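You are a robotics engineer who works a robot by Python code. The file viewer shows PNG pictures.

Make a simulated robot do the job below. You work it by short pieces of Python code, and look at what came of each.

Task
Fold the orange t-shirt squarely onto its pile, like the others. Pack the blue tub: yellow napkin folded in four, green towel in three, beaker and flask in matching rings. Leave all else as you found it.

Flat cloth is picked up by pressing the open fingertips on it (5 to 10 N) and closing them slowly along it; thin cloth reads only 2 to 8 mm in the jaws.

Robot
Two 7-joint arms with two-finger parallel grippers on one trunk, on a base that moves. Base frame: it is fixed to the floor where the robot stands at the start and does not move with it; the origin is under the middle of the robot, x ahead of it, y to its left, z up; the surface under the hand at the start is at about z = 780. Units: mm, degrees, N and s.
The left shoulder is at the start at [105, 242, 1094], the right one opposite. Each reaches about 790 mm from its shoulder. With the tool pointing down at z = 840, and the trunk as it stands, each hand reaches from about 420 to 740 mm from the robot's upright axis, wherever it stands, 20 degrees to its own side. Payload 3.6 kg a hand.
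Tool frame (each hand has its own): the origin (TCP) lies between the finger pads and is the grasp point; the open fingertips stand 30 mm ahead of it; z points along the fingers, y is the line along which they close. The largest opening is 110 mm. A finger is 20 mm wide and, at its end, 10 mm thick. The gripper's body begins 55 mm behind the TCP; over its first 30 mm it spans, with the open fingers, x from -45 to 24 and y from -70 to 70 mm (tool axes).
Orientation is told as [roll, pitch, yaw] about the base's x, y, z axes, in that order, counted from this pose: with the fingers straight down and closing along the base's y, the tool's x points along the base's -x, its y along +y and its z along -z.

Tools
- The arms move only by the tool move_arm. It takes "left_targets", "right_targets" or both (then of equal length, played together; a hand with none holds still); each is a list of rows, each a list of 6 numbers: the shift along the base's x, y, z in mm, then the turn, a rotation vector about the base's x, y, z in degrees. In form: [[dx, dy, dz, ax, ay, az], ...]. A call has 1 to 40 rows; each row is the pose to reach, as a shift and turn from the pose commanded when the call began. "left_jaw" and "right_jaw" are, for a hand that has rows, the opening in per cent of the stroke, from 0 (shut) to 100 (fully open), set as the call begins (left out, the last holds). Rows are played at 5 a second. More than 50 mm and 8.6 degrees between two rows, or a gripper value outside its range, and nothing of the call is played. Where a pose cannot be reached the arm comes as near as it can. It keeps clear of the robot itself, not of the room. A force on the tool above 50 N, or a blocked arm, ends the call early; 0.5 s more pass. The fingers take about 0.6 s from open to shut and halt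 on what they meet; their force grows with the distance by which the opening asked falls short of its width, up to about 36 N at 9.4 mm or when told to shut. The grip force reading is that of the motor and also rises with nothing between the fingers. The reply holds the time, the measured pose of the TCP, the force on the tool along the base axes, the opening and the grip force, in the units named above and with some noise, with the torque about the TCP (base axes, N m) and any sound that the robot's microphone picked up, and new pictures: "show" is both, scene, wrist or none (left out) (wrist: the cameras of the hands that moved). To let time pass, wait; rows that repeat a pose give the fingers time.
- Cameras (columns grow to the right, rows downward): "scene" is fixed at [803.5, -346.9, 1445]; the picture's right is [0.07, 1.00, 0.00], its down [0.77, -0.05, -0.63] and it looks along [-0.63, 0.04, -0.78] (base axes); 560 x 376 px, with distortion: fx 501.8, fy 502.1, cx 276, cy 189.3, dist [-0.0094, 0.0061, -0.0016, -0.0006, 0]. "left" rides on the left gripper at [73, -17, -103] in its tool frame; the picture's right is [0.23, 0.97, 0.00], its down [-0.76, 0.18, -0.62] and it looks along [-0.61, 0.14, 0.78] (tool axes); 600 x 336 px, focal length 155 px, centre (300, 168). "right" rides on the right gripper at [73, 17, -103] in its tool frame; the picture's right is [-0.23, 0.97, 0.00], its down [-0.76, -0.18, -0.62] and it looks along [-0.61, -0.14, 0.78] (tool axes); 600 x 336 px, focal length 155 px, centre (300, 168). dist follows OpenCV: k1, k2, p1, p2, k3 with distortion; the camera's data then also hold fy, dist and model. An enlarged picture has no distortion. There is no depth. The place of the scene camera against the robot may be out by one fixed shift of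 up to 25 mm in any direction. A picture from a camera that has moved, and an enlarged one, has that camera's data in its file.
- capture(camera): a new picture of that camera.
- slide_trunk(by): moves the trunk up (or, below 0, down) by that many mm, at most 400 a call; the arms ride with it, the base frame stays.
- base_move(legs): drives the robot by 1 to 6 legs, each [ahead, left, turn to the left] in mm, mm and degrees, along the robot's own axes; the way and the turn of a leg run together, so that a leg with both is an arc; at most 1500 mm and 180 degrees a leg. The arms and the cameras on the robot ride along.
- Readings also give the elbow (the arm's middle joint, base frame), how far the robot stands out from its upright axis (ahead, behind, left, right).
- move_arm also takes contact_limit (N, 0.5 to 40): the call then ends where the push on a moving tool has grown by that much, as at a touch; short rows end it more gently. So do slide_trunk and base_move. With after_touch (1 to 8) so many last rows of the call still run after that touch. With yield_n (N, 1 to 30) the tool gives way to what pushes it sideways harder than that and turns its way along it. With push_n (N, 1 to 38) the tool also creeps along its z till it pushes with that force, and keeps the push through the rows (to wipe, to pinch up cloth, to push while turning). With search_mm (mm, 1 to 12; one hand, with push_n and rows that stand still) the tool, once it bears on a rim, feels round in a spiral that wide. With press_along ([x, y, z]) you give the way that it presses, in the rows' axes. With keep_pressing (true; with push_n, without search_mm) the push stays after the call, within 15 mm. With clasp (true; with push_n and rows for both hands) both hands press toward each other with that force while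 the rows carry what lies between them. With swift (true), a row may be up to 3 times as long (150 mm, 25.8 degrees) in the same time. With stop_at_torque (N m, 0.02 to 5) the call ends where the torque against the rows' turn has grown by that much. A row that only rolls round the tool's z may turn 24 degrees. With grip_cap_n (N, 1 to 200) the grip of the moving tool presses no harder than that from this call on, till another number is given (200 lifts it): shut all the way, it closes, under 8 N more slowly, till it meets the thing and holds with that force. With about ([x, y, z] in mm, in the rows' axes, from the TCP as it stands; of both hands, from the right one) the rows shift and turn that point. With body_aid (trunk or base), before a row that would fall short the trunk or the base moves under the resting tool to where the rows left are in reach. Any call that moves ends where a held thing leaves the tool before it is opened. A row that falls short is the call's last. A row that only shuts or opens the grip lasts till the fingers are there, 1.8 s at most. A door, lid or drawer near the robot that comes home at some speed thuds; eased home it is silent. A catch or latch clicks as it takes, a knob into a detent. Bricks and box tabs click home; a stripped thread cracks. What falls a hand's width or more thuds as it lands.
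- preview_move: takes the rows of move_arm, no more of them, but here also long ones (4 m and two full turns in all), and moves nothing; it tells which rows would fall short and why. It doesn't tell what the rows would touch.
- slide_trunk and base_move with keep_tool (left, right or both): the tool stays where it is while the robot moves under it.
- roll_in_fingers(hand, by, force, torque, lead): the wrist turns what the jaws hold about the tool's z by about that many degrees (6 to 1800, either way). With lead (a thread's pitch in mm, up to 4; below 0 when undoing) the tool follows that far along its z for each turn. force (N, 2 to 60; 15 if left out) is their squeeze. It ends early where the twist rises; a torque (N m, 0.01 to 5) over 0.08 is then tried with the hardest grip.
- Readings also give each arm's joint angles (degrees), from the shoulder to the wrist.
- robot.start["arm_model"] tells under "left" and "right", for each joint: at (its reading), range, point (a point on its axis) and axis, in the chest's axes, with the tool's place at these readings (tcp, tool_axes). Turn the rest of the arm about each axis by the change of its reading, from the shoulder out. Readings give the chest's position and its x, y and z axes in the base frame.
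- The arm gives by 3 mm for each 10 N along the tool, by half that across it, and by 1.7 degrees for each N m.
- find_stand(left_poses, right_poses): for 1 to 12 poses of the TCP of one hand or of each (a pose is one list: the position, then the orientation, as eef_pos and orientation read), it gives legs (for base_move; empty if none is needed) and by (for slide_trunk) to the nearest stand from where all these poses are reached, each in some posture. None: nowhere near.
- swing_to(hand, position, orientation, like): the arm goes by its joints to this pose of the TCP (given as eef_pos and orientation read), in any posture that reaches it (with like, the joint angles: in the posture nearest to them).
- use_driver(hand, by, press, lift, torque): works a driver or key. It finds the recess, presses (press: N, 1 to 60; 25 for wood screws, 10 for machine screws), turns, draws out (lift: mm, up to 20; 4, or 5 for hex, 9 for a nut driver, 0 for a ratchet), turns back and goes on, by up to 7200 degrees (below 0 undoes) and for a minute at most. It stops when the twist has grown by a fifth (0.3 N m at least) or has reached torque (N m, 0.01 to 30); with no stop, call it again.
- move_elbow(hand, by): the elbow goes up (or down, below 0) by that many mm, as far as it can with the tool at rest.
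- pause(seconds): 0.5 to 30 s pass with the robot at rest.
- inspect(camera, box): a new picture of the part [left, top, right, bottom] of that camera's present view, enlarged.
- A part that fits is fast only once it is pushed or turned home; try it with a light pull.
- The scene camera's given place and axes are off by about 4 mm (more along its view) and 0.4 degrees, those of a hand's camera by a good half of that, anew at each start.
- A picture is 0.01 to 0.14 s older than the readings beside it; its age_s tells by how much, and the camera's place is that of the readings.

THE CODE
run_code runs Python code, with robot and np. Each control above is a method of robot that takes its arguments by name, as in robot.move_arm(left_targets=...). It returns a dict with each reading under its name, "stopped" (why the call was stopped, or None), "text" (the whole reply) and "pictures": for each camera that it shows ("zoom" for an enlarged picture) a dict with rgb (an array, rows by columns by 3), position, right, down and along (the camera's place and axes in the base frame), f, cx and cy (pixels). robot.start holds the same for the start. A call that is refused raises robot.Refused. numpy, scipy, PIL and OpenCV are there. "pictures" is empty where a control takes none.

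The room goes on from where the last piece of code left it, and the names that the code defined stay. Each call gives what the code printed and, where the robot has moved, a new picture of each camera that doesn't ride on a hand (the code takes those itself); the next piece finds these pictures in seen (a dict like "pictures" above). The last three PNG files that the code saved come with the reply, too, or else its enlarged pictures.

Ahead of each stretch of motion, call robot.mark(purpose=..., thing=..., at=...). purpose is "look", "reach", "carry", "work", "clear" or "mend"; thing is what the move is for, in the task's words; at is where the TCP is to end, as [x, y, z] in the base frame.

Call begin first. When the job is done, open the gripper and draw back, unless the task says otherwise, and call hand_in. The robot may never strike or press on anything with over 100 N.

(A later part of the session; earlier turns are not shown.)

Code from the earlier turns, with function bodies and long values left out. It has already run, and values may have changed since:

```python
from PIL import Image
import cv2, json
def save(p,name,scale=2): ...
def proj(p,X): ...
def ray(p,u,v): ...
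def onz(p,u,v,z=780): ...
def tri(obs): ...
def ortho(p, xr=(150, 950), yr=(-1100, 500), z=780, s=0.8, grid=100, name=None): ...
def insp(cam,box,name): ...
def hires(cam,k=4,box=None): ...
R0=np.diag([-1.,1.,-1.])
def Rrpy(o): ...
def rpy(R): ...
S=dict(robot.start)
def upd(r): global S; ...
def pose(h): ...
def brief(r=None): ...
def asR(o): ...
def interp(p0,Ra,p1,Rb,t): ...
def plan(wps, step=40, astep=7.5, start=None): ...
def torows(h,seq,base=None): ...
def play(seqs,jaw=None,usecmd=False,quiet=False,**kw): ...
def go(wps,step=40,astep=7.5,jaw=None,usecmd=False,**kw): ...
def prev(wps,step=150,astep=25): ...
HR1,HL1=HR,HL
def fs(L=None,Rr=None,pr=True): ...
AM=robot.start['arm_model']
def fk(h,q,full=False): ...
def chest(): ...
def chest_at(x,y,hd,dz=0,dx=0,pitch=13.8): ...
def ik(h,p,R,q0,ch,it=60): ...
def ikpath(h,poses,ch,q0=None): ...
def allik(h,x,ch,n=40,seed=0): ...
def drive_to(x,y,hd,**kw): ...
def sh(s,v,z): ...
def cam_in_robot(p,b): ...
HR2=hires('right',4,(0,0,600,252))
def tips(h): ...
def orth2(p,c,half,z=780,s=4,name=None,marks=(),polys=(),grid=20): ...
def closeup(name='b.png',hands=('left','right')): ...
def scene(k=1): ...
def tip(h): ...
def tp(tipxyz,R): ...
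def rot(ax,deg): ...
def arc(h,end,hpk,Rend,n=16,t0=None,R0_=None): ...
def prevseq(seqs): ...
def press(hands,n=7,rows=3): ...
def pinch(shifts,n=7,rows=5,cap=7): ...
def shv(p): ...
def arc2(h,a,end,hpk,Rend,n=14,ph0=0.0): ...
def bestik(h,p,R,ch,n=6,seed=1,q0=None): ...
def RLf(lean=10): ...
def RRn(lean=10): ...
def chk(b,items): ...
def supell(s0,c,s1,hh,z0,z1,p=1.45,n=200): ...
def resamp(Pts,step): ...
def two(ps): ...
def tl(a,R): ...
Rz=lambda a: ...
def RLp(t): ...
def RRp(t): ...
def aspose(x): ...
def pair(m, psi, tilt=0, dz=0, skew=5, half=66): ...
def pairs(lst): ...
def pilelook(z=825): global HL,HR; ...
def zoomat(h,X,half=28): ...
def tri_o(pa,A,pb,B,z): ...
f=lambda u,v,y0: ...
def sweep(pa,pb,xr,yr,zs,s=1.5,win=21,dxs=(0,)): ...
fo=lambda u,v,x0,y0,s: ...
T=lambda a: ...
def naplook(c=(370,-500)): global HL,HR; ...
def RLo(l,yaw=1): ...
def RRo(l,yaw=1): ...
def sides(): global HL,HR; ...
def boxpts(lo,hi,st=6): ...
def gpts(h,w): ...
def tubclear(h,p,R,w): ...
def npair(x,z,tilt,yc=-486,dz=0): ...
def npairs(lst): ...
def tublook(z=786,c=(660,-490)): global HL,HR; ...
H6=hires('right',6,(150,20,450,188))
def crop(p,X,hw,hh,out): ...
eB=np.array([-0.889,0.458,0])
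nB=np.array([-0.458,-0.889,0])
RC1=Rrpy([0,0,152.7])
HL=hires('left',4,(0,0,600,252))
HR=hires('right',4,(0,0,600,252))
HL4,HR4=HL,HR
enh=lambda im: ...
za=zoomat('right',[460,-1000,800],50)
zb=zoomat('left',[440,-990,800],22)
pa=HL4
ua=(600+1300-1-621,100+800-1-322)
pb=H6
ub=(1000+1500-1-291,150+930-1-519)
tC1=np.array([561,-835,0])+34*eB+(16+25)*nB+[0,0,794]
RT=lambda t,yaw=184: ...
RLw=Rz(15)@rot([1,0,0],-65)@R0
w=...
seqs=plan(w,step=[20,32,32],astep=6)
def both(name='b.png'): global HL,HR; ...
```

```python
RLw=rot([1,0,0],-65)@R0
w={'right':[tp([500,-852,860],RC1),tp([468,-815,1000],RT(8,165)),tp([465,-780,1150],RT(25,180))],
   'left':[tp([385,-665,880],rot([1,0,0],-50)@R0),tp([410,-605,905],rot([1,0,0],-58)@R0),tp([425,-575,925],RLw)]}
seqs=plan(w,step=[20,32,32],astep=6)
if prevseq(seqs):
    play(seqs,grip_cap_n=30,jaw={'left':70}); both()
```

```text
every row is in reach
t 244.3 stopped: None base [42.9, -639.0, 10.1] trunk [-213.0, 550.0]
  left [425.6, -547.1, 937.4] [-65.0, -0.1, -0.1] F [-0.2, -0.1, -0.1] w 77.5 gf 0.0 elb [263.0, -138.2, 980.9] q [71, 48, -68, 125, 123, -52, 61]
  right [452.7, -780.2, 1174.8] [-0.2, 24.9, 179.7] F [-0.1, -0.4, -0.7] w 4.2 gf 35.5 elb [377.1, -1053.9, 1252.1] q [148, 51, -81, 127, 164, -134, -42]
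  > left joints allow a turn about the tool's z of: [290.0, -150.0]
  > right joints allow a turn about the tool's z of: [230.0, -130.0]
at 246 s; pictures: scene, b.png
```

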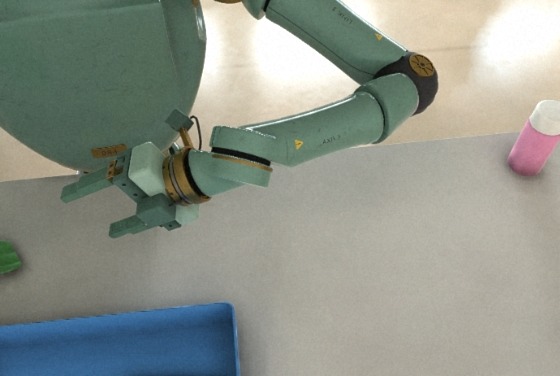

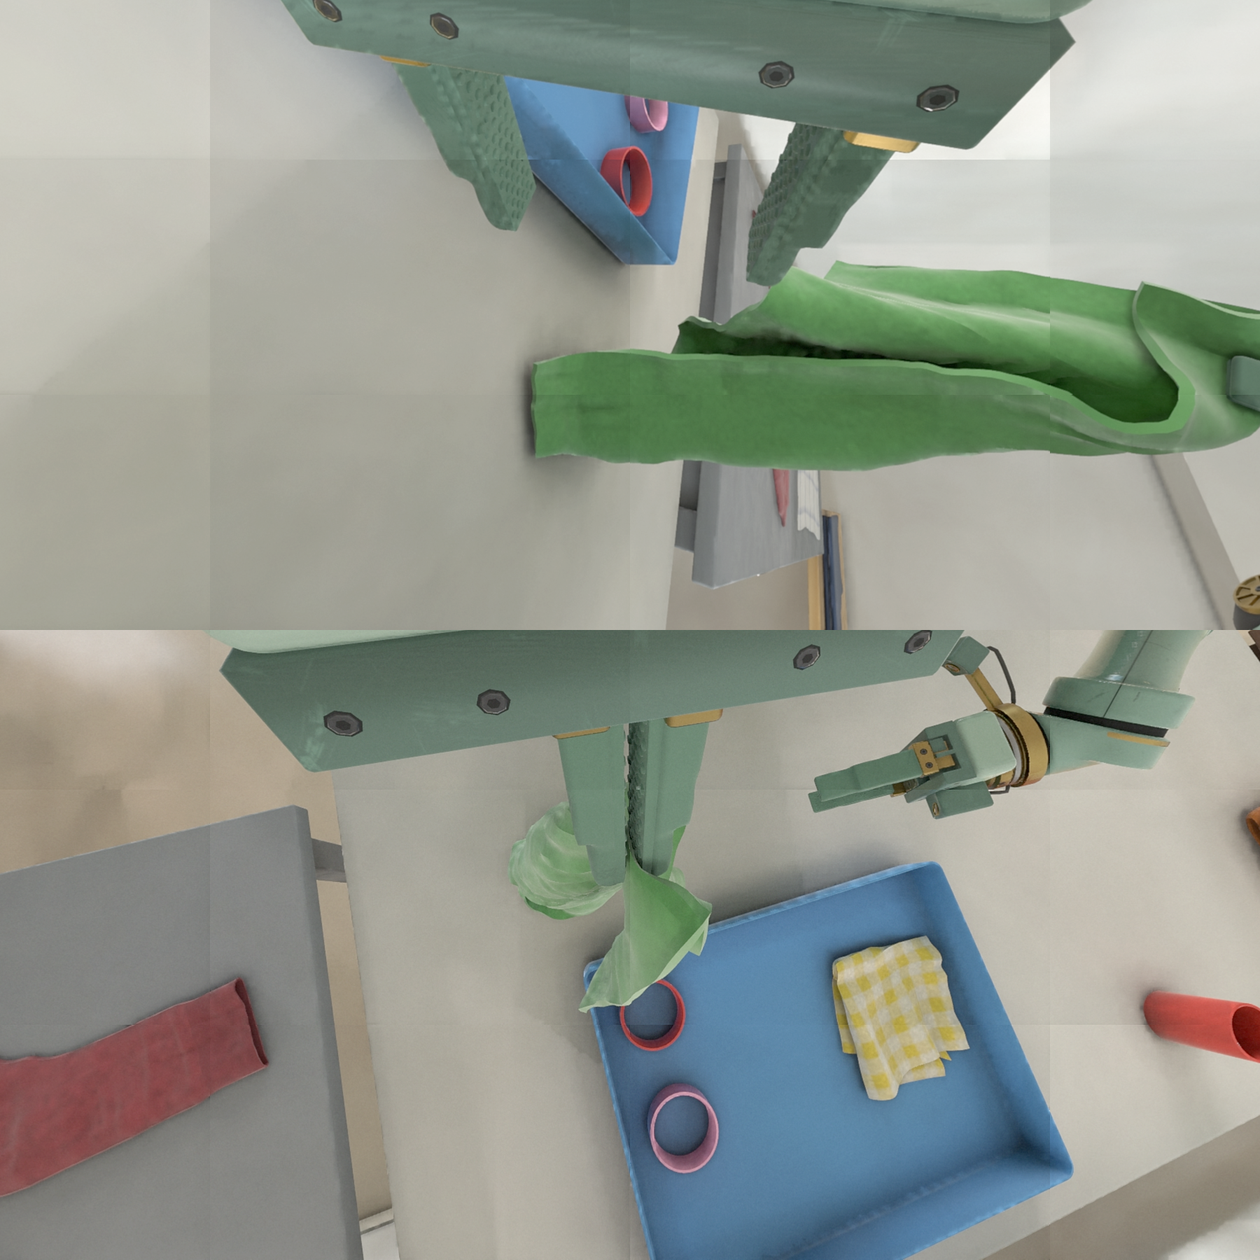

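```python
def inv(u,v,off=0): return (300+1800-1-u/0.7, 900-1-(v-off)/0.7)
print('corner',tri([(HL,*inv(836,263)),(HR,*inv(583,1010,630))]))
print('C1',tri([(HL,*inv(1141,283)),(HR,*inv(710,903,630))]))
print('bottom',onz(HL,*inv(535,362),782),onz(HL,*inv(537,457),782), tip('right'))
def side(p,x0,axis,ar,zr,s=2.2,name=None,polys=()):
    # view projected on an upright plane (axis 'y': plane y=x0, picture right = -x ; axis 'x': plane x=x0, right = -y)
    a=np.arange(ar[1],ar[0],-1/s); zz=np.arange(zr[1],zr[0],-1/s); A,ZZ=np.meshgrid(a,zz)
    X=np.stack([A,np.full_like(A,x0),ZZ],-1) if axis=='y' else np.stack([np.full_like(A,x0),A,ZZ],-1)
    uv,d=proj(p,X); uv[d<=0]=-100
    im=enh(cv2.remap(p['rgb'],uv[...,0].astype('f4'),uv[...,1].astype('f4'),cv2.INTER_CUBIC)).copy(); ov=im.copy()
    for t in range(int(np.ceil(ar[0]/50)*50),int(ar[1]),50):
        c=int((ar[1]-t)*s); cv2.line(ov,(c,0),(c,im.shape[0]),(0,255,255),1); cv2.putText(im,str(t),(c+2,12),0,0.4,(255,0,255),1)
    for t in range(int(np.ceil(zr[0]/50)*50),int(zr[1]),50):
        c=int((zr[1]-t)*s); cv2.line(ov,(0,c),(im.shape[1],c),(0,255,255),1); cv2.putText(im,str(t),(2,c-2),0,0.4,(255,0,255),1)
    im=cv2.addWeighted(ov,0.3,im,0.7,0)
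    if name: Image.fromarray(im).save(name)
    return im
side(HL,-780,'y',(330,620),(740,1220),name='a.png')
zb=zoomat('right',[480,-790,1000],45); Image.fromarray(enh(zb['rgb'][::-1,::-1])).resize((1200,672),Image.LANCZOS).save('b.png')
```

```text
corner (array([ 542.90018491, -814.23345801,  974.00824265]), [array([-0.4,  4.6]), array([3.4, 4.8])])
C1 (array([ 489.60844936, -745.28029891, 1114.18594638]), [array([  0.4, -10.5]), array([-9., -9.])])
bottom [ 412.7959473  -723.00021558  782.        ] [ 361.68595249 -758.57584283  782.        ] [ 465.33137261 -780.16141734 1147.58884535]
at 246 s; pictures: a.png, b.png
```

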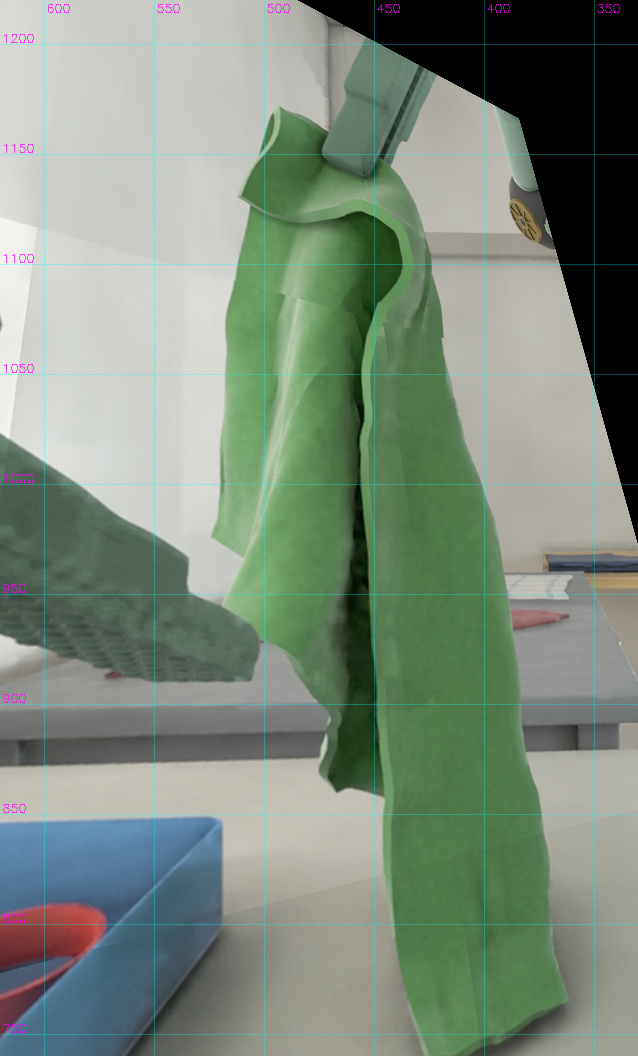

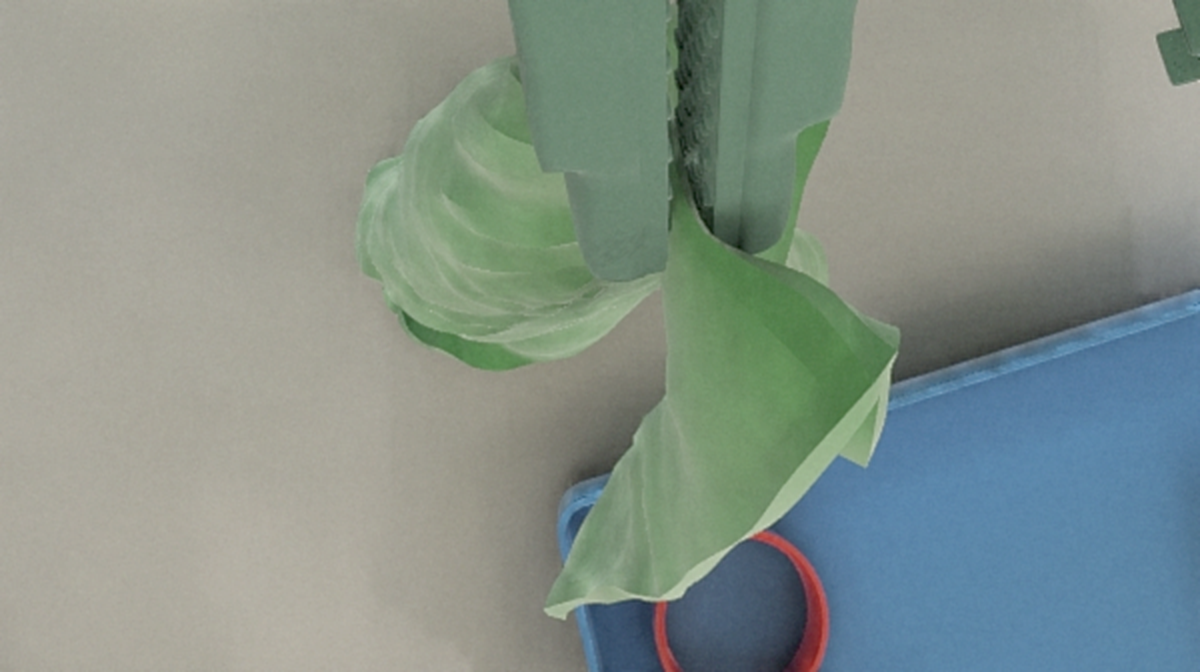

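```python
robot.mark(purpose='work',thing='green towel, lift it open',at=[453,-780,1355])
r=upd(robot.slide_trunk(by=180)); brief(r); print(S['chest position'],S['chest axes'])
HL=hires('left',4,(0,0,600,252)); HR=hires('right',4,(0,0,600,252))
side(HL,-780,'y',(300,620),(760,1400),s=1.7,name='a.png')
zb=zoomat('right',[480,-790,1180],45); Image.fromarray(enh(zb['rgb'][::-1,::-1])).resize((1200,672),Image.LANCZOS).save('b.png')
```

```text
t 249.0 stopped: None base [42.9, -639.0, 10.1] trunk [-393.0, 370.0]
  left [425.9, -547.0, 1116.4] [-65.0, 0.0, -0.1] F [-0.4, -0.1, -0.3] w 77.5 gf 0.0 elb [228.1, -169.1, 1151.0] q [61, 42, -63, 112, 130, -61, 56]
  right [453.4, -780.3, 1353.9] [-0.1, 25.0, 179.8] F [0.4, -0.2, -0.7] w 4.2 gf 36.7 elb [333.1, -1052.0, 1433.9] q [137, 49, -88, 119, 152, -128, -54]
[71.8, -632.9, 1280.1] [[0.9818, 0.1733, -0.0777], [-0.1739, 0.9848, 0.0], [0.0766, 0.0135, 0.997]]
at 251 s; pictures: scene, a.png, b.png
```

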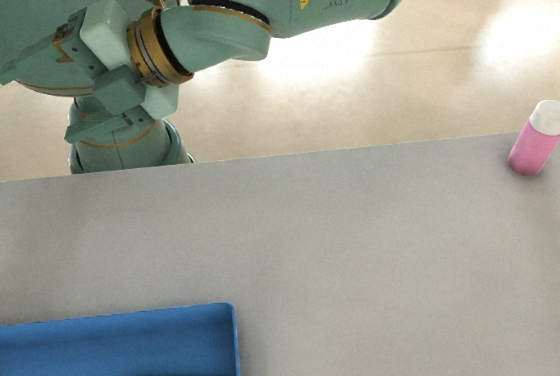

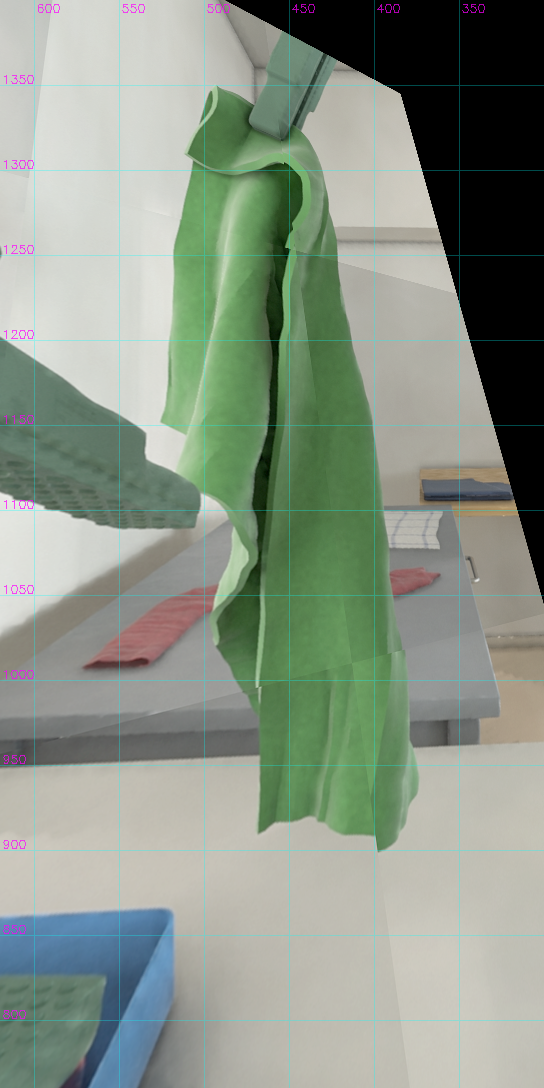

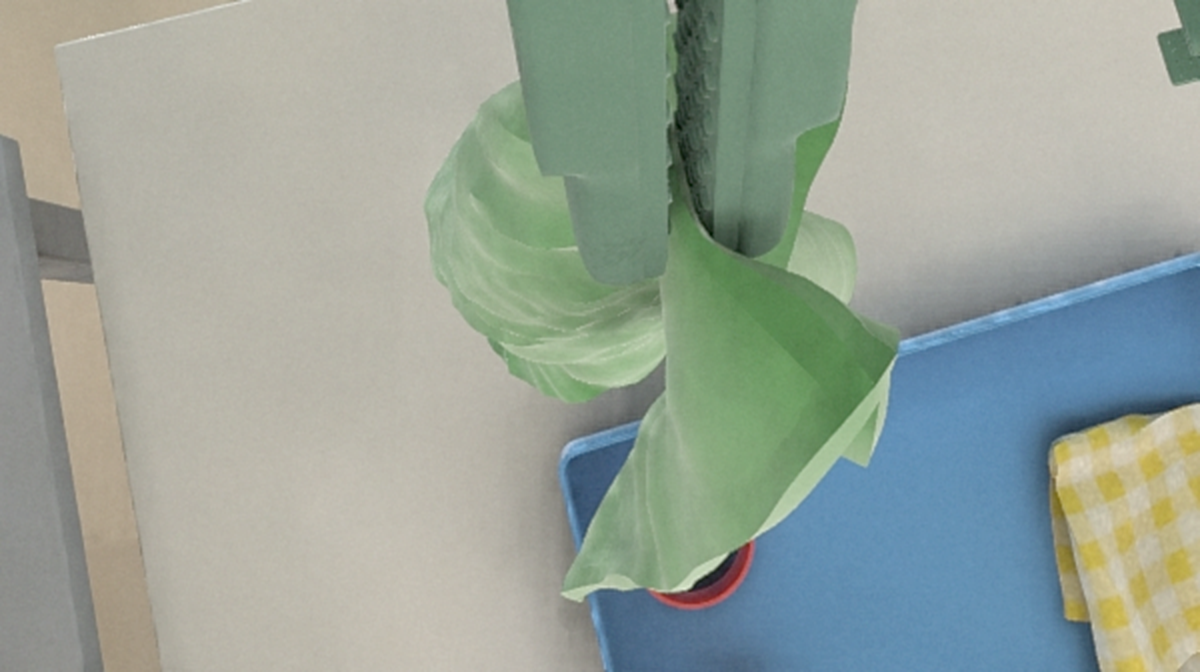

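```python
p=scene(2); Image.fromarray(enh(p['rgb'])).save('a.png')
HL=hires('left',2); HR=hires('right',2)
Image.fromarray(enh(HL['rgb'][::-1,::-1])).save('b.png'); Image.fromarray(enh(HR['rgb'][::-1,::-1])).save('c.png')
print(pose('left'),pose('right'))
```

```text
(array([ 425.9, -547. , 1116.4]), array([[-9.99998477e-01,  7.37607640e-04, -1.58180469e-03],
       [ 1.74532837e-03,  4.22617618e-01, -9.06306407e-01],
       [ 0.00000000e+00, -9.06307787e-01, -4.22618262e-01]])) (array([ 453.4, -780.3, 1353.9]), array([[ 9.06302265e-01, -2.75304295e-03,  4.22621136e-01],
       [-3.16360456e-03, -9.99994959e-01,  2.70106946e-04],
       [ 4.22618262e-01, -1.58180469e-03, -9.06306407e-01]]))
at 251 s; pictures: a.png, b.png, c.png
```

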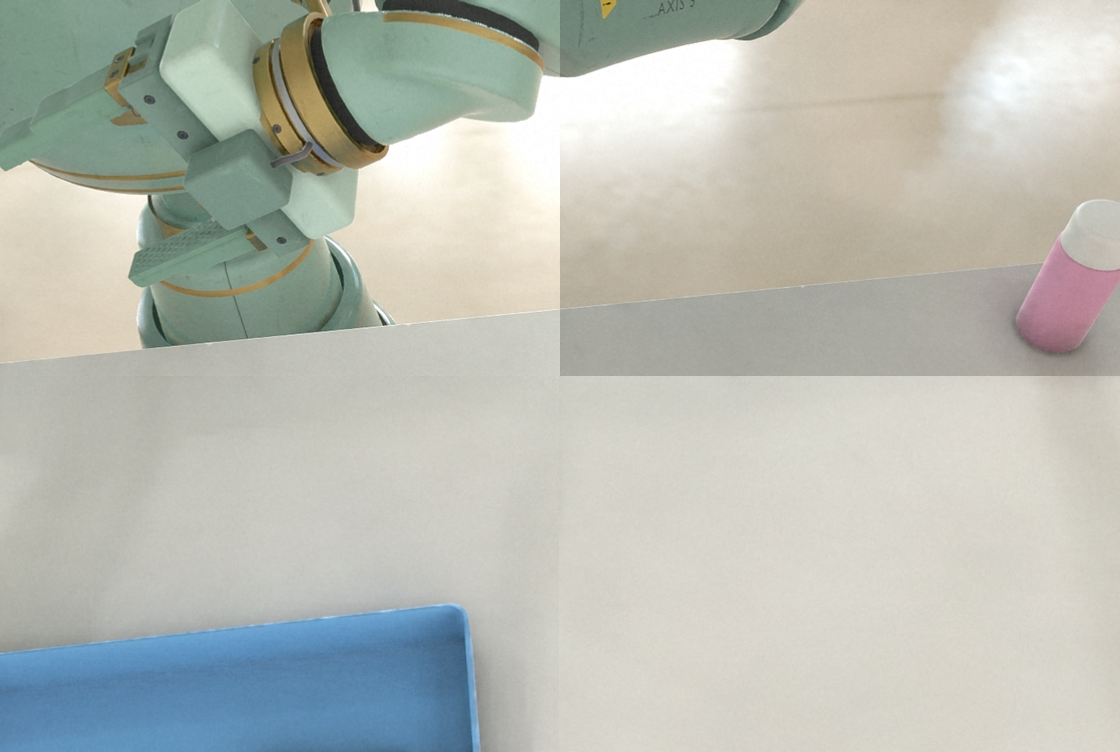

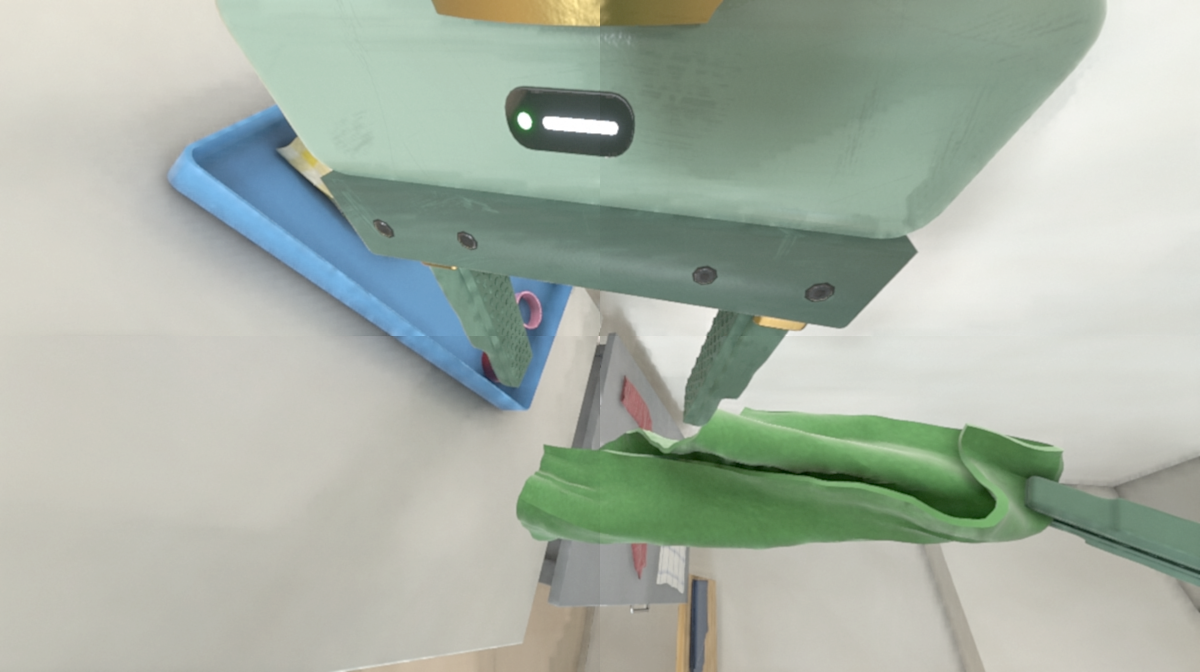

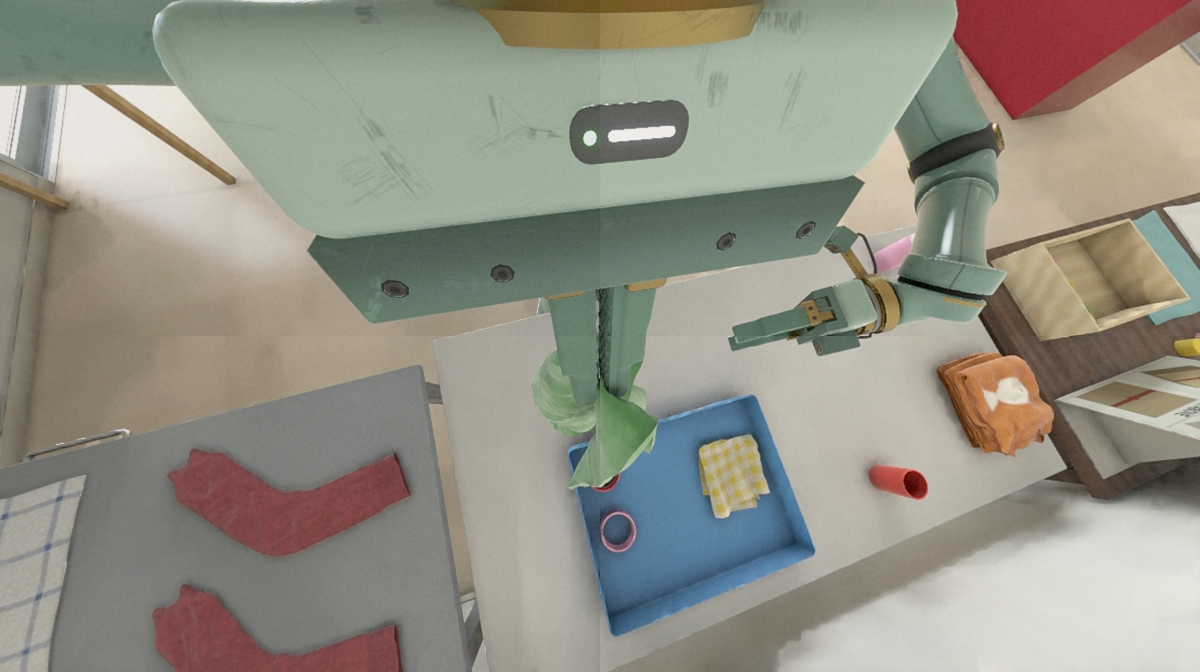

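```python
HL=hires('left',5,(0,0,600,336)); 
im=side(HL,-790,'y',(330,640),(860,1400),2.2,'a.png')
z=robot.inspect(camera='right',box=[240,60,400,150])['pictures']['zoom']
Image.fromarray(enh(z['rgb'][::-1,::-1])).resize((1200,672),Image.LANCZOS).save('b.png')
Image.fromarray(enh(np.rot90(HL['rgb'][200:750,300:1800],-1))).save('c.png')
```

```text
at 251 s; pictures: a.png, b.png, c.png
```

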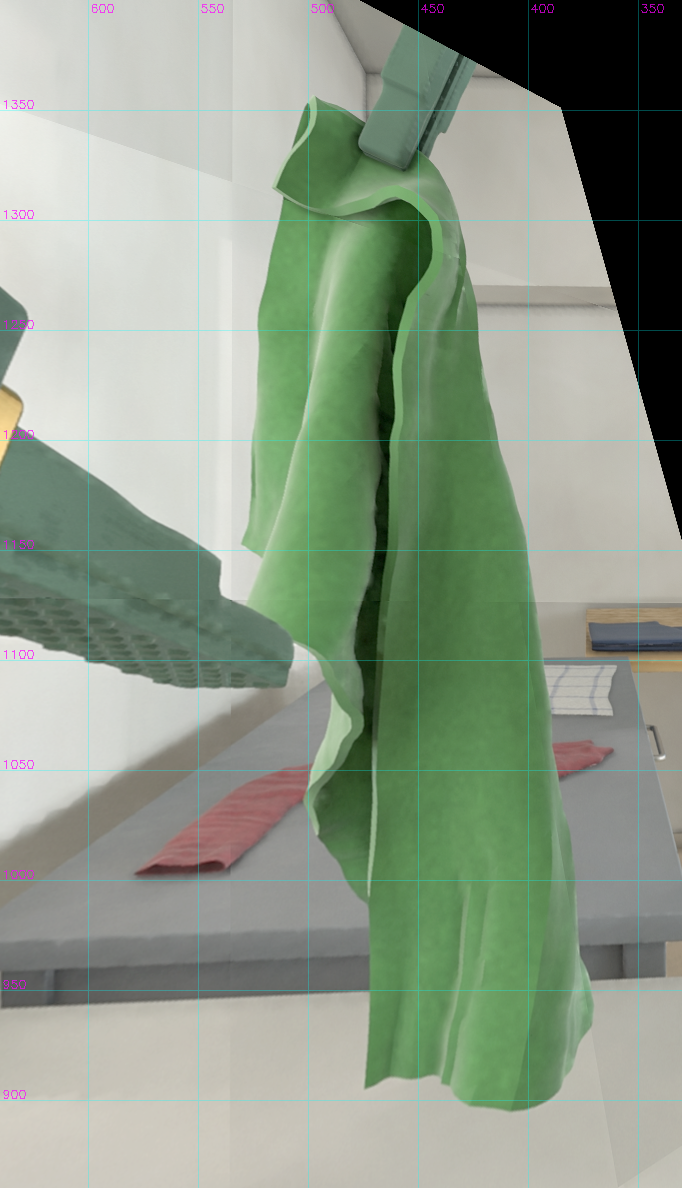

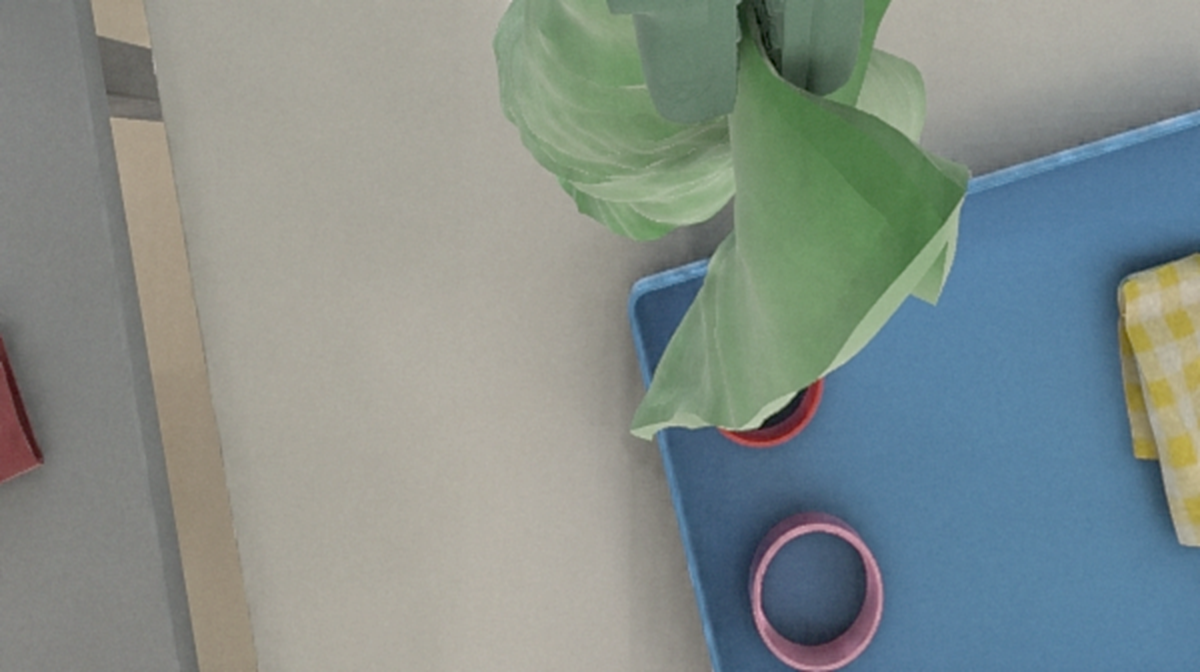

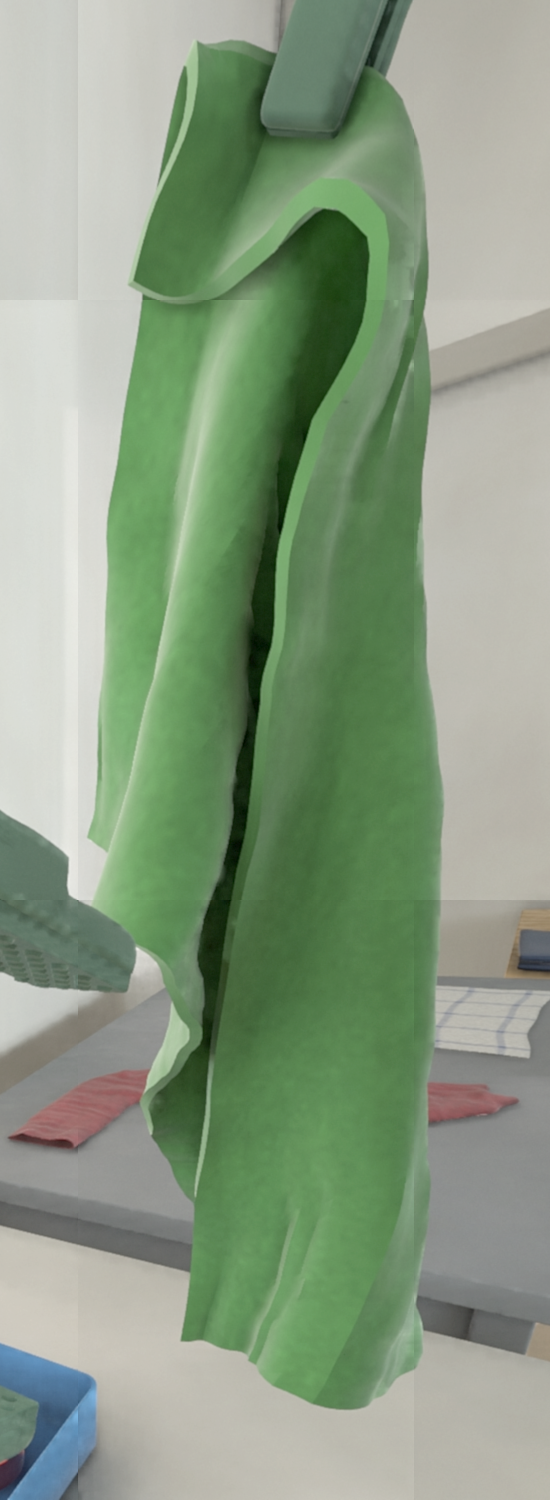

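```python
print(AM['left']['range']); print(AM['right']['range'])
print({k:S[k] for k in S if 'chest' in k or 'stands' in k})
def chnow():
    c=S['chest']
    return c
try: print(S['chest'])
except Exception as e: print(list(S.keys()))
def RH(az,pitch):
    # tool pointing along azimuth az, pitched down by pitch, camera below
    z=np.array([np.cos(np.radians(az))*np.cos(np.radians(pitch)),np.sin(np.radians(az))*np.cos(np.radians(pitch)),-np.sin(np.radians(pitch))])
    y=np.array([-np.sin(np.radians(az)),np.cos(np.radians(az)),0]); x=np.cross(y,z)
    return np.stack([x,y,z],1)
print(RH(-90,0),rpy(RH(-90,90)))
```

```text
[[-66.0, 170.0], [-23.0, 147.0], [-147.0, 147.0], [2.0, 144.0], [-164.0, 164.0], [-164.0, 164.0], [-172.0, 172.0]]
[[-66.0, 170.0], [-23.0, 147.0], [-147.0, 147.0], [2.0, 144.0], [-164.0, 164.0], [-164.0, 164.0], [-172.0, 172.0]]
{'stands out': [480.0, 330.0, 500.0, 520.0], 'chest position': [71.8, -632.9, 1280.1], 'chest axes': [[0.9818, 0.1733, -0.0777], [-0.1739, 0.9848, 0.0], [0.0766, 0.0135, 0.997]]}
['stopped', 'text', 'time', 'left_eef_pos', 'left_orientation', 'left_ft_force', 'left_ft_torque', 'left_width', 'left_finger_force', 'left_joint angles', 'left_elbow', 'right_eef_pos', 'right_orientation', 'right_ft_force', 'right_ft_torque', 'right_width', 'right_finger_force', 'right_joint angles', 'right_elbow', 'trunk travel left (down, up)', 'robot x, y, heading', 'stands out', 'chest position', 'chest axes', 'pictures', 'arm_model', "left joints allow a turn about the tool's z of", "right joints allow a turn about the tool's z of", 'left_mean force', 'right_mean force']
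[[ 0.000000e+00  1.000000e+00  6.123234e-17]
 [ 0.000000e+00  6.123234e-17 -1.000000e+00]
 [-1.000000e+00  0.000000e+00 -0.000000e+00]] [  0.   0. -90.]
at 251 s; pictures: none, as the robot has not moved
```

```python
def chn(): return np.array(S['chest position'],float),np.array(S['chest axes'],float).T
def follow(h,seq,q0=None,ch=None):
    q=np.array(S[h+'_joint angles'] if q0 is None else q0,float); ch=ch or chn(); worst=0
    for p,R in seq:
        q,e,a,el=ik(h,p,R,q,ch,40); worst=max(worst,e+3*a)
    return q.round().astype(int).tolist(),round(worst,1),el.round().astype(int).tolist()
def turnseq(h,tip1,yaw0,yaw1,t0,t1,astep=8):
    tp0=tip(h); n=int(np.ceil(max(abs(yaw1-yaw0)/astep,np.linalg.norm(np.array(tip1)-tp0)/40,abs(t1-t0)/6)))
    return [tp(tp0+(np.array(tip1)-tp0)*s,RT(t0+(t1-t0)*s,yaw0+(yaw1-yaw0)*s)) for s in np.arange(1,n+1)/n]
print(rpy(RT(25,180)))
for tip1 in[(466,-780,1327),(500,-720,1300),(450,-700,1290)]:
  for yaw1,t1 in[(307,25),(307,10),(290,25),(277,25),(-23,0),(-23,15),(10,0),(10,15),(37,0),(37,15)]:
    sq=turnseq('right',tip1,180,yaw1,25,t1)
    r=robot.preview_move(right_targets=torows('right',sq))
    print(tip1,yaw1,t1,follow('right',sq),'OK' if 'every row is in reach' in r['text'] else r['text'][:160].replace('\n',' '))
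```

```text
[  0.  25. 180.]
(466, -780, 1327) 307 25 ([95, 48, -46, 107, 162, -134, -170], np.float64(118.5), [391, -1044, 1302]) right hand would fall short: row 11, 12, 13, 14, 15, 16 (row 11: joint 5 at its end (1 is at the shoulder); short by 1.0 mm and 4.0 degrees; another posture of 
(466, -780, 1327) 307 10 ([111, 48, -64, 108, 162, -137, -170], np.float64(90.7), [383, -1040, 1355]) right hand would fall short: row 10, 11, 12, 13, 14, 15, 16 (row 10: joint 5 at its end (1 is at the shoulder); short by 2.0 mm and 6.0 degrees; another posture
(466, -780, 1327) 290 25 ([131, 74, -98, 100, 162, -95, -170], np.float64(249.9), [275, -1139, 1342]) right hand would fall short: row 11, 12, 13, 14 (row 11: joint 5 at its end (1 is at the shoulder); short by 1.0 mm and 3.0 degrees; another posture of the arm 
(466, -780, 1327) 277 25 ([118, 60, -75, 106, 162, -115, -170], np.float64(28.7), [337, -1091, 1360]) right hand would fall short: row 12, 13 (row 12: joint 5 at its end (1 is at the shoulder); short by 1.0 mm and 6.0 degrees; another posture of the arm reaches 
(466, -780, 1327) -23 0 ([149, 52, -109, 101, 162, -125, 133], np.float64(354.4), [301, -1070, 1448]) right hand would fall short: row 7, 8, 9, 10, 11, 12, 13, 14, 15, 16, 17, 18, 19, 20, 21, 22, 23, 24, 25, 26 (row 7: joint 5 at its end (1 is at the shoulder); 
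(466, -780, 1327) -23 15 ([168, 58, -145, 100, 162, -104, 115], np.float64(280.1), [250, -1105, 1446]) right hand would fall short: row 7, 8, 9, 10, 11, 12, 13, 14, 15, 16, 17, 18, 19, 20, 21, 22, 23, 24, 25, 26 (row 7: joint 5 at its end (1 is at the shoulder); 
(466, -780, 1327) 10 0 ([152, 50, -114, 101, 162, -121, 95], np.float64(280.4), [298, -1064, 1459]) right hand would fall short: row 7, 8, 9, 10, 11, 12, 13, 14, 15, 16, 17, 18, 19, 20, 21, 22 (row 7: joint 5 at its end (1 is at the shoulder); short by 2.0 mm 
(466, -780, 1327) 10 15 ([168, 50, -145, 96, 162, -104, 77], np.float64(230.3), [255, -1077, 1478]) right hand would fall short: row 7, 8, 9, 10, 11, 12, 13, 14, 15, 16, 17, 18, 19, 20, 21, 22 (row 7: joint 5 at its end (1 is at the shoulder); short by 1.0 mm 
(466, -780, 1327) 37 0 ([152, 50, -114, 101, 162, -121, 68], np.float64(232.1), [298, -1063, 1459]) right hand would fall short: row 6, 7, 8, 9, 10, 11, 12, 13, 14, 15, 16, 17, 18 (row 6: joint 5 at its end (1 is at the shoulder); short by 1.0 mm and 5.0 degre
(466, -780, 1327) 37 15 ([147, 54, -107, 94, 162, -137, 78], np.float64(227.0), [305, -1076, 1437]) right hand would fall short: row 7, 8, 9, 10, 11, 12, 13, 14, 15, 16, 17, 18 (row 7: joint 5 at its end (1 is at the shoulder); short by 1.0 mm and 6.0 degrees;
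(500, -720, 1300) 307 25 ([93, 37, -48, 95, 162, -141, -170], np.float64(51.9), [422, -987, 1294]) right hand would fall short: row 14, 15, 16 (row 14: joint 5 at its end (1 is at the shoulder); short by 6.0 mm and 9.0 degrees; another posture of the arm reac
(500, -720, 1300) 307 10 ([106, 36, -63, 96, 162, -142, -170], np.float64(42.0), [417, -982, 1345]) right hand would fall short: row 12, 13, 14, 15, 16 (row 12: joint 5 at its end (1 is at the shoulder); short by 2.0 mm and 3.0 degrees; another posture of the 
(500, -720, 1300) 290 25 ([115, 47, -79, 93, 162, -115, -170], np.float64(62.4), [382, -1036, 1366]) right hand would fall short: row 14 (row 14: joint 5, 7 at its end (1 is at the shoulder); short by 4.0 mm and 5.0 degrees; another posture of the arm reaches t
(500, -720, 1300) 277 25 ([100, 42, -55, 97, 161, -132, -154], np.float64(0.0), [407, -1014, 1320]) OK
(500, -720, 1300) -23 0 ([128, 37, -92, 92, 162, -130, 141], np.float64(189.2), [381, -989, 1427]) right hand would fall short: row 7, 8, 9, 10, 11, 12, 13, 14, 15, 16, 17, 18, 19, 20, 21, 22, 23, 24, 25, 26 (row 7: joint 5 at its end (1 is at the shoulder); 
(500, -720, 1300) -23 15 ([87, 41, -40, 93, 162, -155, 170], np.float64(269.2), [411, -1011, 1269]) right hand would fall short: row 8, 9, 10, 11, 12, 13, 14, 15, 16, 17, 18, 19, 20, 21, 22, 23, 24, 25, 26 (row 8: joint 5 at its end (1 is at the shoulder); sho
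(500, -720, 1300) 10 0 ([144, 34, -116, 93, 162, -109, 89], np.float64(145.6), [343, -984, 1480]) right hand would fall short: row 7, 8, 9, 10, 11, 12, 13, 14, 15, 16, 17, 18, 19, 20, 21, 22 (row 7: joint 5 at its end (1 is at the shoulder); short by 3.0 mm 
(500, -720, 1300) 10 15 ([122, 43, -86, 84, 162, -135, 110], np.float64(248.2), [382, -1018, 1394]) right hand would fall short: row 8, 9, 10, 11, 12, 13, 14, 15, 16, 17, 18, 19, 20, 21, 22 (row 8: joint 5 at its end (1 is at the shoulder); short by 5.0 mm and
(500, -720, 1300) 37 0 ([128, 37, -92, 92, 162, -130, 81], np.float64(154.8), [381, -989, 1427]) right hand would fall short: row 7, 8, 9, 10, 11, 12, 13, 14, 15, 16, 17, 18 (row 7: joint 5 at its end (1 is at the shoulder); short by 5.0 mm and 8.0 degrees;
(500, -720, 1300) 37 15 ([128, 40, -93, 84, 162, -138, 85], np.float64(227.7), [375, -1007, 1420]) right hand would fall short: row 8, 9, 10, 11, 12, 13, 14, 15, 16, 17, 18 (row 8: joint 5 at its end (1 is at the shoulder); short by 6.0 mm and 8.0 degrees; th
(450, -700, 1290) 307 25 ([95, 39, -52, 105, 162, -131, -170], np.float64(38.3), [417, -996, 1301]) right hand would fall short: row 15, 16 (row 15: joint 5, 7 at its end (1 is at the shoulder); short by 8.0 mm and 10.0 degrees; another posture of the arm reac
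(450, -700, 1290) 307 10 ([110, 37, -68, 105, 162, -132, -170], np.float64(62.6), [410, -987, 1361]) right hand would fall short: row 13, 14, 15, 16 (row 13: joint 5 at its end (1 is at the shoulder); short by 6.0 mm and 7.0 degrees; another posture of the arm 
(450, -700, 1290) 290 25 ([110, 46, -71, 105, 162, -116, -170], np.float64(7.7), [391, -1028, 1353]) OK
(450, -700, 1290) 277 25 ([99, 43, -54, 109, 159, -126, -148], np.float64(0.0), [405, -1017, 1316]) OK
(450, -700, 1290) -23 0 ([147, 34, -115, 103, 162, -103, 128], np.float64(250.2), [331, -986, 1490]) right hand would fall short: row 7, 8, 9, 10, 11, 12, 13, 14, 15, 16, 17, 18, 19, 20, 21, 22, 23, 24, 25, 26 (row 7: joint 5 at its end (1 is at the shoulder); 
(450, -700, 1290) -23 15 ([113, 47, -76, 97, 162, -125, 149], np.float64(266.7), [386, -1033, 1361]) right hand would fall short: row 7, 8, 9, 10, 11, 12, 13, 14, 15, 16, 17, 18, 19, 20, 21, 22, 23, 24, 25, 26 (row 7: joint 5 at its end (1 is at the shoulder); 
(450, -700, 1290) 10 0 ([130, 37, -90, 102, 162, -124, 114], np.float64(155.7), [376, -991, 1432]) right hand would fall short: row 7, 8, 9, 10, 11, 12, 13, 14, 15, 16, 17, 18, 19, 20, 21, 22 (row 7: joint 5 at its end (1 is at the shoulder); short by 4.0 mm 
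(450, -700, 1290) 10 15 ([109, 48, -64, 97, 162, -145, 131], np.float64(254.8), [385, -1040, 1347]) right hand would fall short: row 8, 9, 10, 11, 12, 13, 14, 15, 16, 17, 18, 19, 20, 21, 22 (row 8: joint 5 at its end (1 is at the shoulder); short by 7.0 mm and
(450, -700, 1290) 37 0 ([147, 34, -115, 103, 162, -103, 68], np.float64(127.5), [331, -986, 1490]) right hand would fall short: row 7, 8, 9, 10, 11, 12, 13, 14, 15, 16, 17, 18 (row 7: joint 5 at its end (1 is at the shoulder); short by 8.0 mm and 9.0 degrees;
(450, -700, 1290) 37 15 ([137, 43, -102, 95, 162, -125, 84], np.float64(201.1), [349, -1023, 1443]) right hand would fall short: row 7, 8, 9, 10, 11, 12, 13, 14, 15, 16, 17, 18 (row 7: joint 5 at its end (1 is at the shoulder); short by 4.0 mm and 4.0 degrees;
at 251 s; pictures: scene
```

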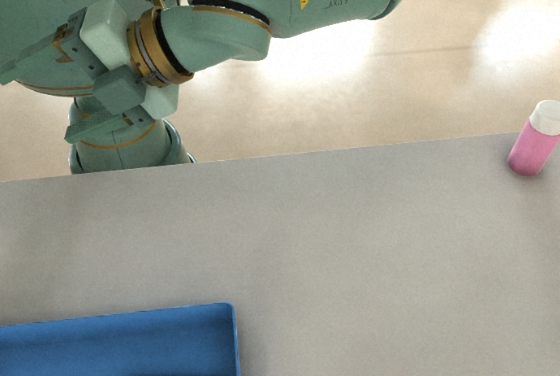

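```python
def lseq(p1,R1,n):
    p0,R0_=pose('left'); return [interp(p0,R0_,np.array(p1,float),R1,(k+1)/n) for k in range(n)]
for tip1 in[(430,-700,1260),(450,-660,1260),(450,-720,1250),(480,-640,1280)]:
  for yaw1,t1 in[(300,25),(290,25),(280,25)]:
    sq=turnseq('right',tip1,180,yaw1,25,t1)
    th=yaw1-180; C2=np.array(tip1)+Rz(th)@np.array([74,-32,-174]); az=143+th-360
    R=RH(az,0); pg=C2+[0,0,22]; pp=pg-80*R[:,2]
    sl=lseq(pp,R,len(sq))
    r=robot.preview_move(right_targets=torows('right',sq),left_targets=torows('left',sl))
    f=follow('left',sl)
    print(tip1,yaw1,follow('right',sq),C2.round(),az,f,follow('left',[(pg,R)],f[0]),'OK' if 'every row is in reach' in r['text'] else r['text'][:160].replace('\n',' '))
```

```text
(430, -700, 1260) 300 ([96, 43, -57, 110, 162, -124, -170], np.float64(8.0), [406, -1019, 1301]) [ 421. -620. 1086.] -97 ([35, 25, -34, 97, 147, -86, -46], np.float64(0.0), [192, -247, 1040]) ([34, 17, -39, 100, 134, -77, -45], np.float64(0.0), [204, -291, 1026]) OK
(430, -700, 1260) 290 ([94, 43, -53, 112, 160, -125, -158], np.float64(0.0), [407, -1019, 1294]) [ 435. -620. 1086.] -107 ([44, 19, -37, 80, 158, -103, -44], np.float64(0.0), [242, -273, 1062]) ([41, 12, -40, 87, 146, -93, -44], np.float64(0.0), [239, -310, 1043]) OK
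(430, -700, 1260) 280 ([95, 45, -54, 116, 156, -121, -150], np.float64(0.0), [401, -1027, 1298]) [ 449. -622. 1086.] -117 ([47, -2, -14, 61, 162, -146, -17], np.float64(5.8), [281, -367, 1070]) ([39, -11, -13, 72, 150, -141, -16], np.float64(0.0), [254, -419, 1044]) OK
(450, -660, 1260) 300 ([94, 33, -54, 101, 161, -132, -165], np.float64(0.0), [429, -967, 1292]) [ 441. -580. 1086.] -97 ([37, 27, -32, 90, 154, -93, -46], np.float64(0.0), [200, -236, 1053]) ([36, 19, -36, 95, 141, -83, -45], np.float64(0.0), [209, -275, 1036]) OK
(450, -660, 1260) 290 ([94, 35, -54, 105, 156, -127, -157], np.float64(0.0), [426, -977, 1293]) [ 455. -580. 1086.] -107 ([45, 17, -29, 72, 162, -117, -38], np.float64(0.1), [250, -278, 1067]) ([40, 10, -30, 82, 149, -106, -38], np.float64(0.0), [240, -316, 1042]) OK
(450, -660, 1260) 280 ([94, 37, -55, 109, 151, -123, -149], np.float64(0.0), [422, -986, 1296]) [ 469. -582. 1086.] -117 ([50, -5, 0, 55, 162, -162, -6], np.float64(34.7), [294, -377, 1084]) ([43, -10, -7, 66, 161, -156, -6], np.float64(0.0), [270, -409, 1057]) left hand would fall short: row 12, 13 (row 12: joint 5 at its end (1 is at the shoulder); short by 3.0 mm and 4.0 degrees; another posture of the arm reaches t
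(450, -720, 1250) 300 ([90, 45, -52, 108, 162, -130, -170], np.float64(13.0), [403, -1026, 1279]) [ 441. -640. 1076.] -97 ([37, 20, -35, 91, 145, -87, -48], np.float64(0.0), [210, -268, 1040]) ([36, 12, -40, 93, 133, -78, -47], np.float64(0.0), [219, -314, 1027]) OK
(450, -720, 1250) 290 ([92, 46, -54, 110, 160, -127, -163], np.float64(0.0), [399, -1033, 1288]) [ 455. -640. 1076.] -107 ([47, 14, -38, 73, 157, -105, -46], np.float64(0.0), [259, -296, 1067]) ([43, 7, -40, 79, 145, -94, -47], np.float64(0.0), [253, -333, 1049]) OK
(450, -720, 1250) 280 ([93, 48, -54, 113, 155, -122, -156], np.float64(0.0), [393, -1042, 1290]) [ 469. -642. 1076.] -117 ([54, -2, -24, 48, 162, -139, -31], np.float64(0.2), [304, -366, 1098]) ([45, -8, -23, 62, 148, -128, -31], np.float64(0.0), [275, -405, 1063]) OK
(480, -640, 1280) 300 ([99, 28, -57, 90, 162, -134, -168], np.float64(0.2), [435, -941, 1315]) [ 471. -560. 1106.] -97 ([43, 26, -31, 83, 158, -99, -44], np.float64(0.0), [225, -237, 1071]) ([41, 19, -34, 89, 146, -88, -44], np.float64(0.0), [232, -274, 1053]) OK
(480, -640, 1280) 290 ([97, 29, -54, 94, 157, -132, -158], np.float64(0.0), [435, -946, 1307]) [ 485. -560. 1106.] -107 ([49, 5, -10, 63, 162, -142, -18], np.float64(1.0), [279, -326, 1077]) ([42, -4, -8, 74, 149, -135, -17], np.float64(0.0), [262, -381, 1049]) OK
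(480, -640, 1280) 280 ([97, 31, -55, 98, 152, -127, -150], np.float64(0.0), [432, -956, 1308]) [ 499. -562. 1106.] -117 ([61, -3, -1, 38, 162, -162, -13], np.float64(37.2), [325, -359, 1134]) ([52, -3, -15, 57, 162, -145, -17], np.float64(1.7), [298, -374, 1089]) left hand would fall short: row 12, 13 (row 12: joint 5 at its end (1 is at the shoulder); short by 11.0 mm and 9.0 degrees; another posture of the arm reaches
at 251 s; pictures: scene
```

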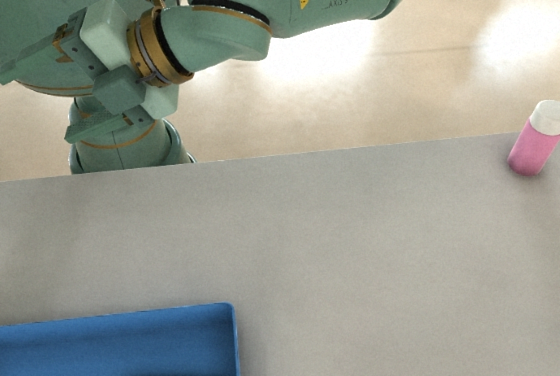

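```python
ease=lambda n:[(1-np.cos(np.pi*(k+1)/n))/2*0.6+0.4*(k+1)/n for k in range(n)]
tip0=tip('right'); tip1=np.array([445,-635,1270.]); yaw1=297; N=20
sq=[tp(tip0+(tip1-tip0)*s,RT(25,180+(yaw1-180)*s)) for s in ease(N)]
th=yaw1-180; C2=tip1+Rz(th)@np.array([74,-32,-174]); az=143+th-360
R=RH(az,0); pg=C2+[0,0,22]; pp=pg-85*R[:,2]
p0,R0_=pose('left'); sl=[interp(p0,R0_,pp,R,s) for s in ease(N)]
print(C2,az,pp,follow('left',sl),follow('right',sq))
if prevseq({'left':sl,'right':sq}):
    robot.mark(purpose='reach',thing='green towel (free corner)',at=pp.round().tolist())
    play({'left':sl,'right':sq},jaw={'left':42})
    HL=hires('left',4,(0,0,600,336)); HR=hires('right',4,(150,0,450,252)); PS=scene(4)
    Image.fromarray(enh(HL['rgb'][0:1344,500:1900][::-1,::-1])).save('a.png')
    Image.fromarray(enh(HR['rgb'][0:900,600:1800][::-1,::-1])).save('b.png')
    Image.fromarray(enh(PS['rgb'][0:1200,0:1200])).save('c.png')
```

```text
[ 439.91691179 -554.53782122 1096.        ] -100 [ 454.67700689 -470.82916221 1118.        ] ([41, 29, -31, 86, 161, -102, -44], np.float64(0.3), [209, -225, 1066]) ([95, 29, -54, 100, 159, -130, -160], np.float64(0.3), [435, -946, 1299])
every row is in reach
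t 255.9 stopped: None base [42.8, -639.0, 10.1] trunk [-393.0, 370.0]
  left [454.0, -470.8, 1119.2] [60.2, -90.0, -160.8] F [-0.2, -0.2, -0.4] w 46.5 gf 0.1 elb [208.0, -226.1, 1065.9] q [41, 28, -31, 86, 161, -102, -43]
  right [450.4, -646.0, 1297.8] [0.1, 24.8, -63.1] F [0.6, -0.1, -1.0] w 4.2 gf 36.4 elb [435.1, -945.8, 1300.0] q [95, 29, -54, 100, 159, -130, -159]
  > left joints allow a turn about the tool's z of: [170.0, -220.0]
  > right joints allow a turn about the tool's z of: [360.0, -20.0]
at 259 s; pictures: scene, a.png, b.png, c.png
```

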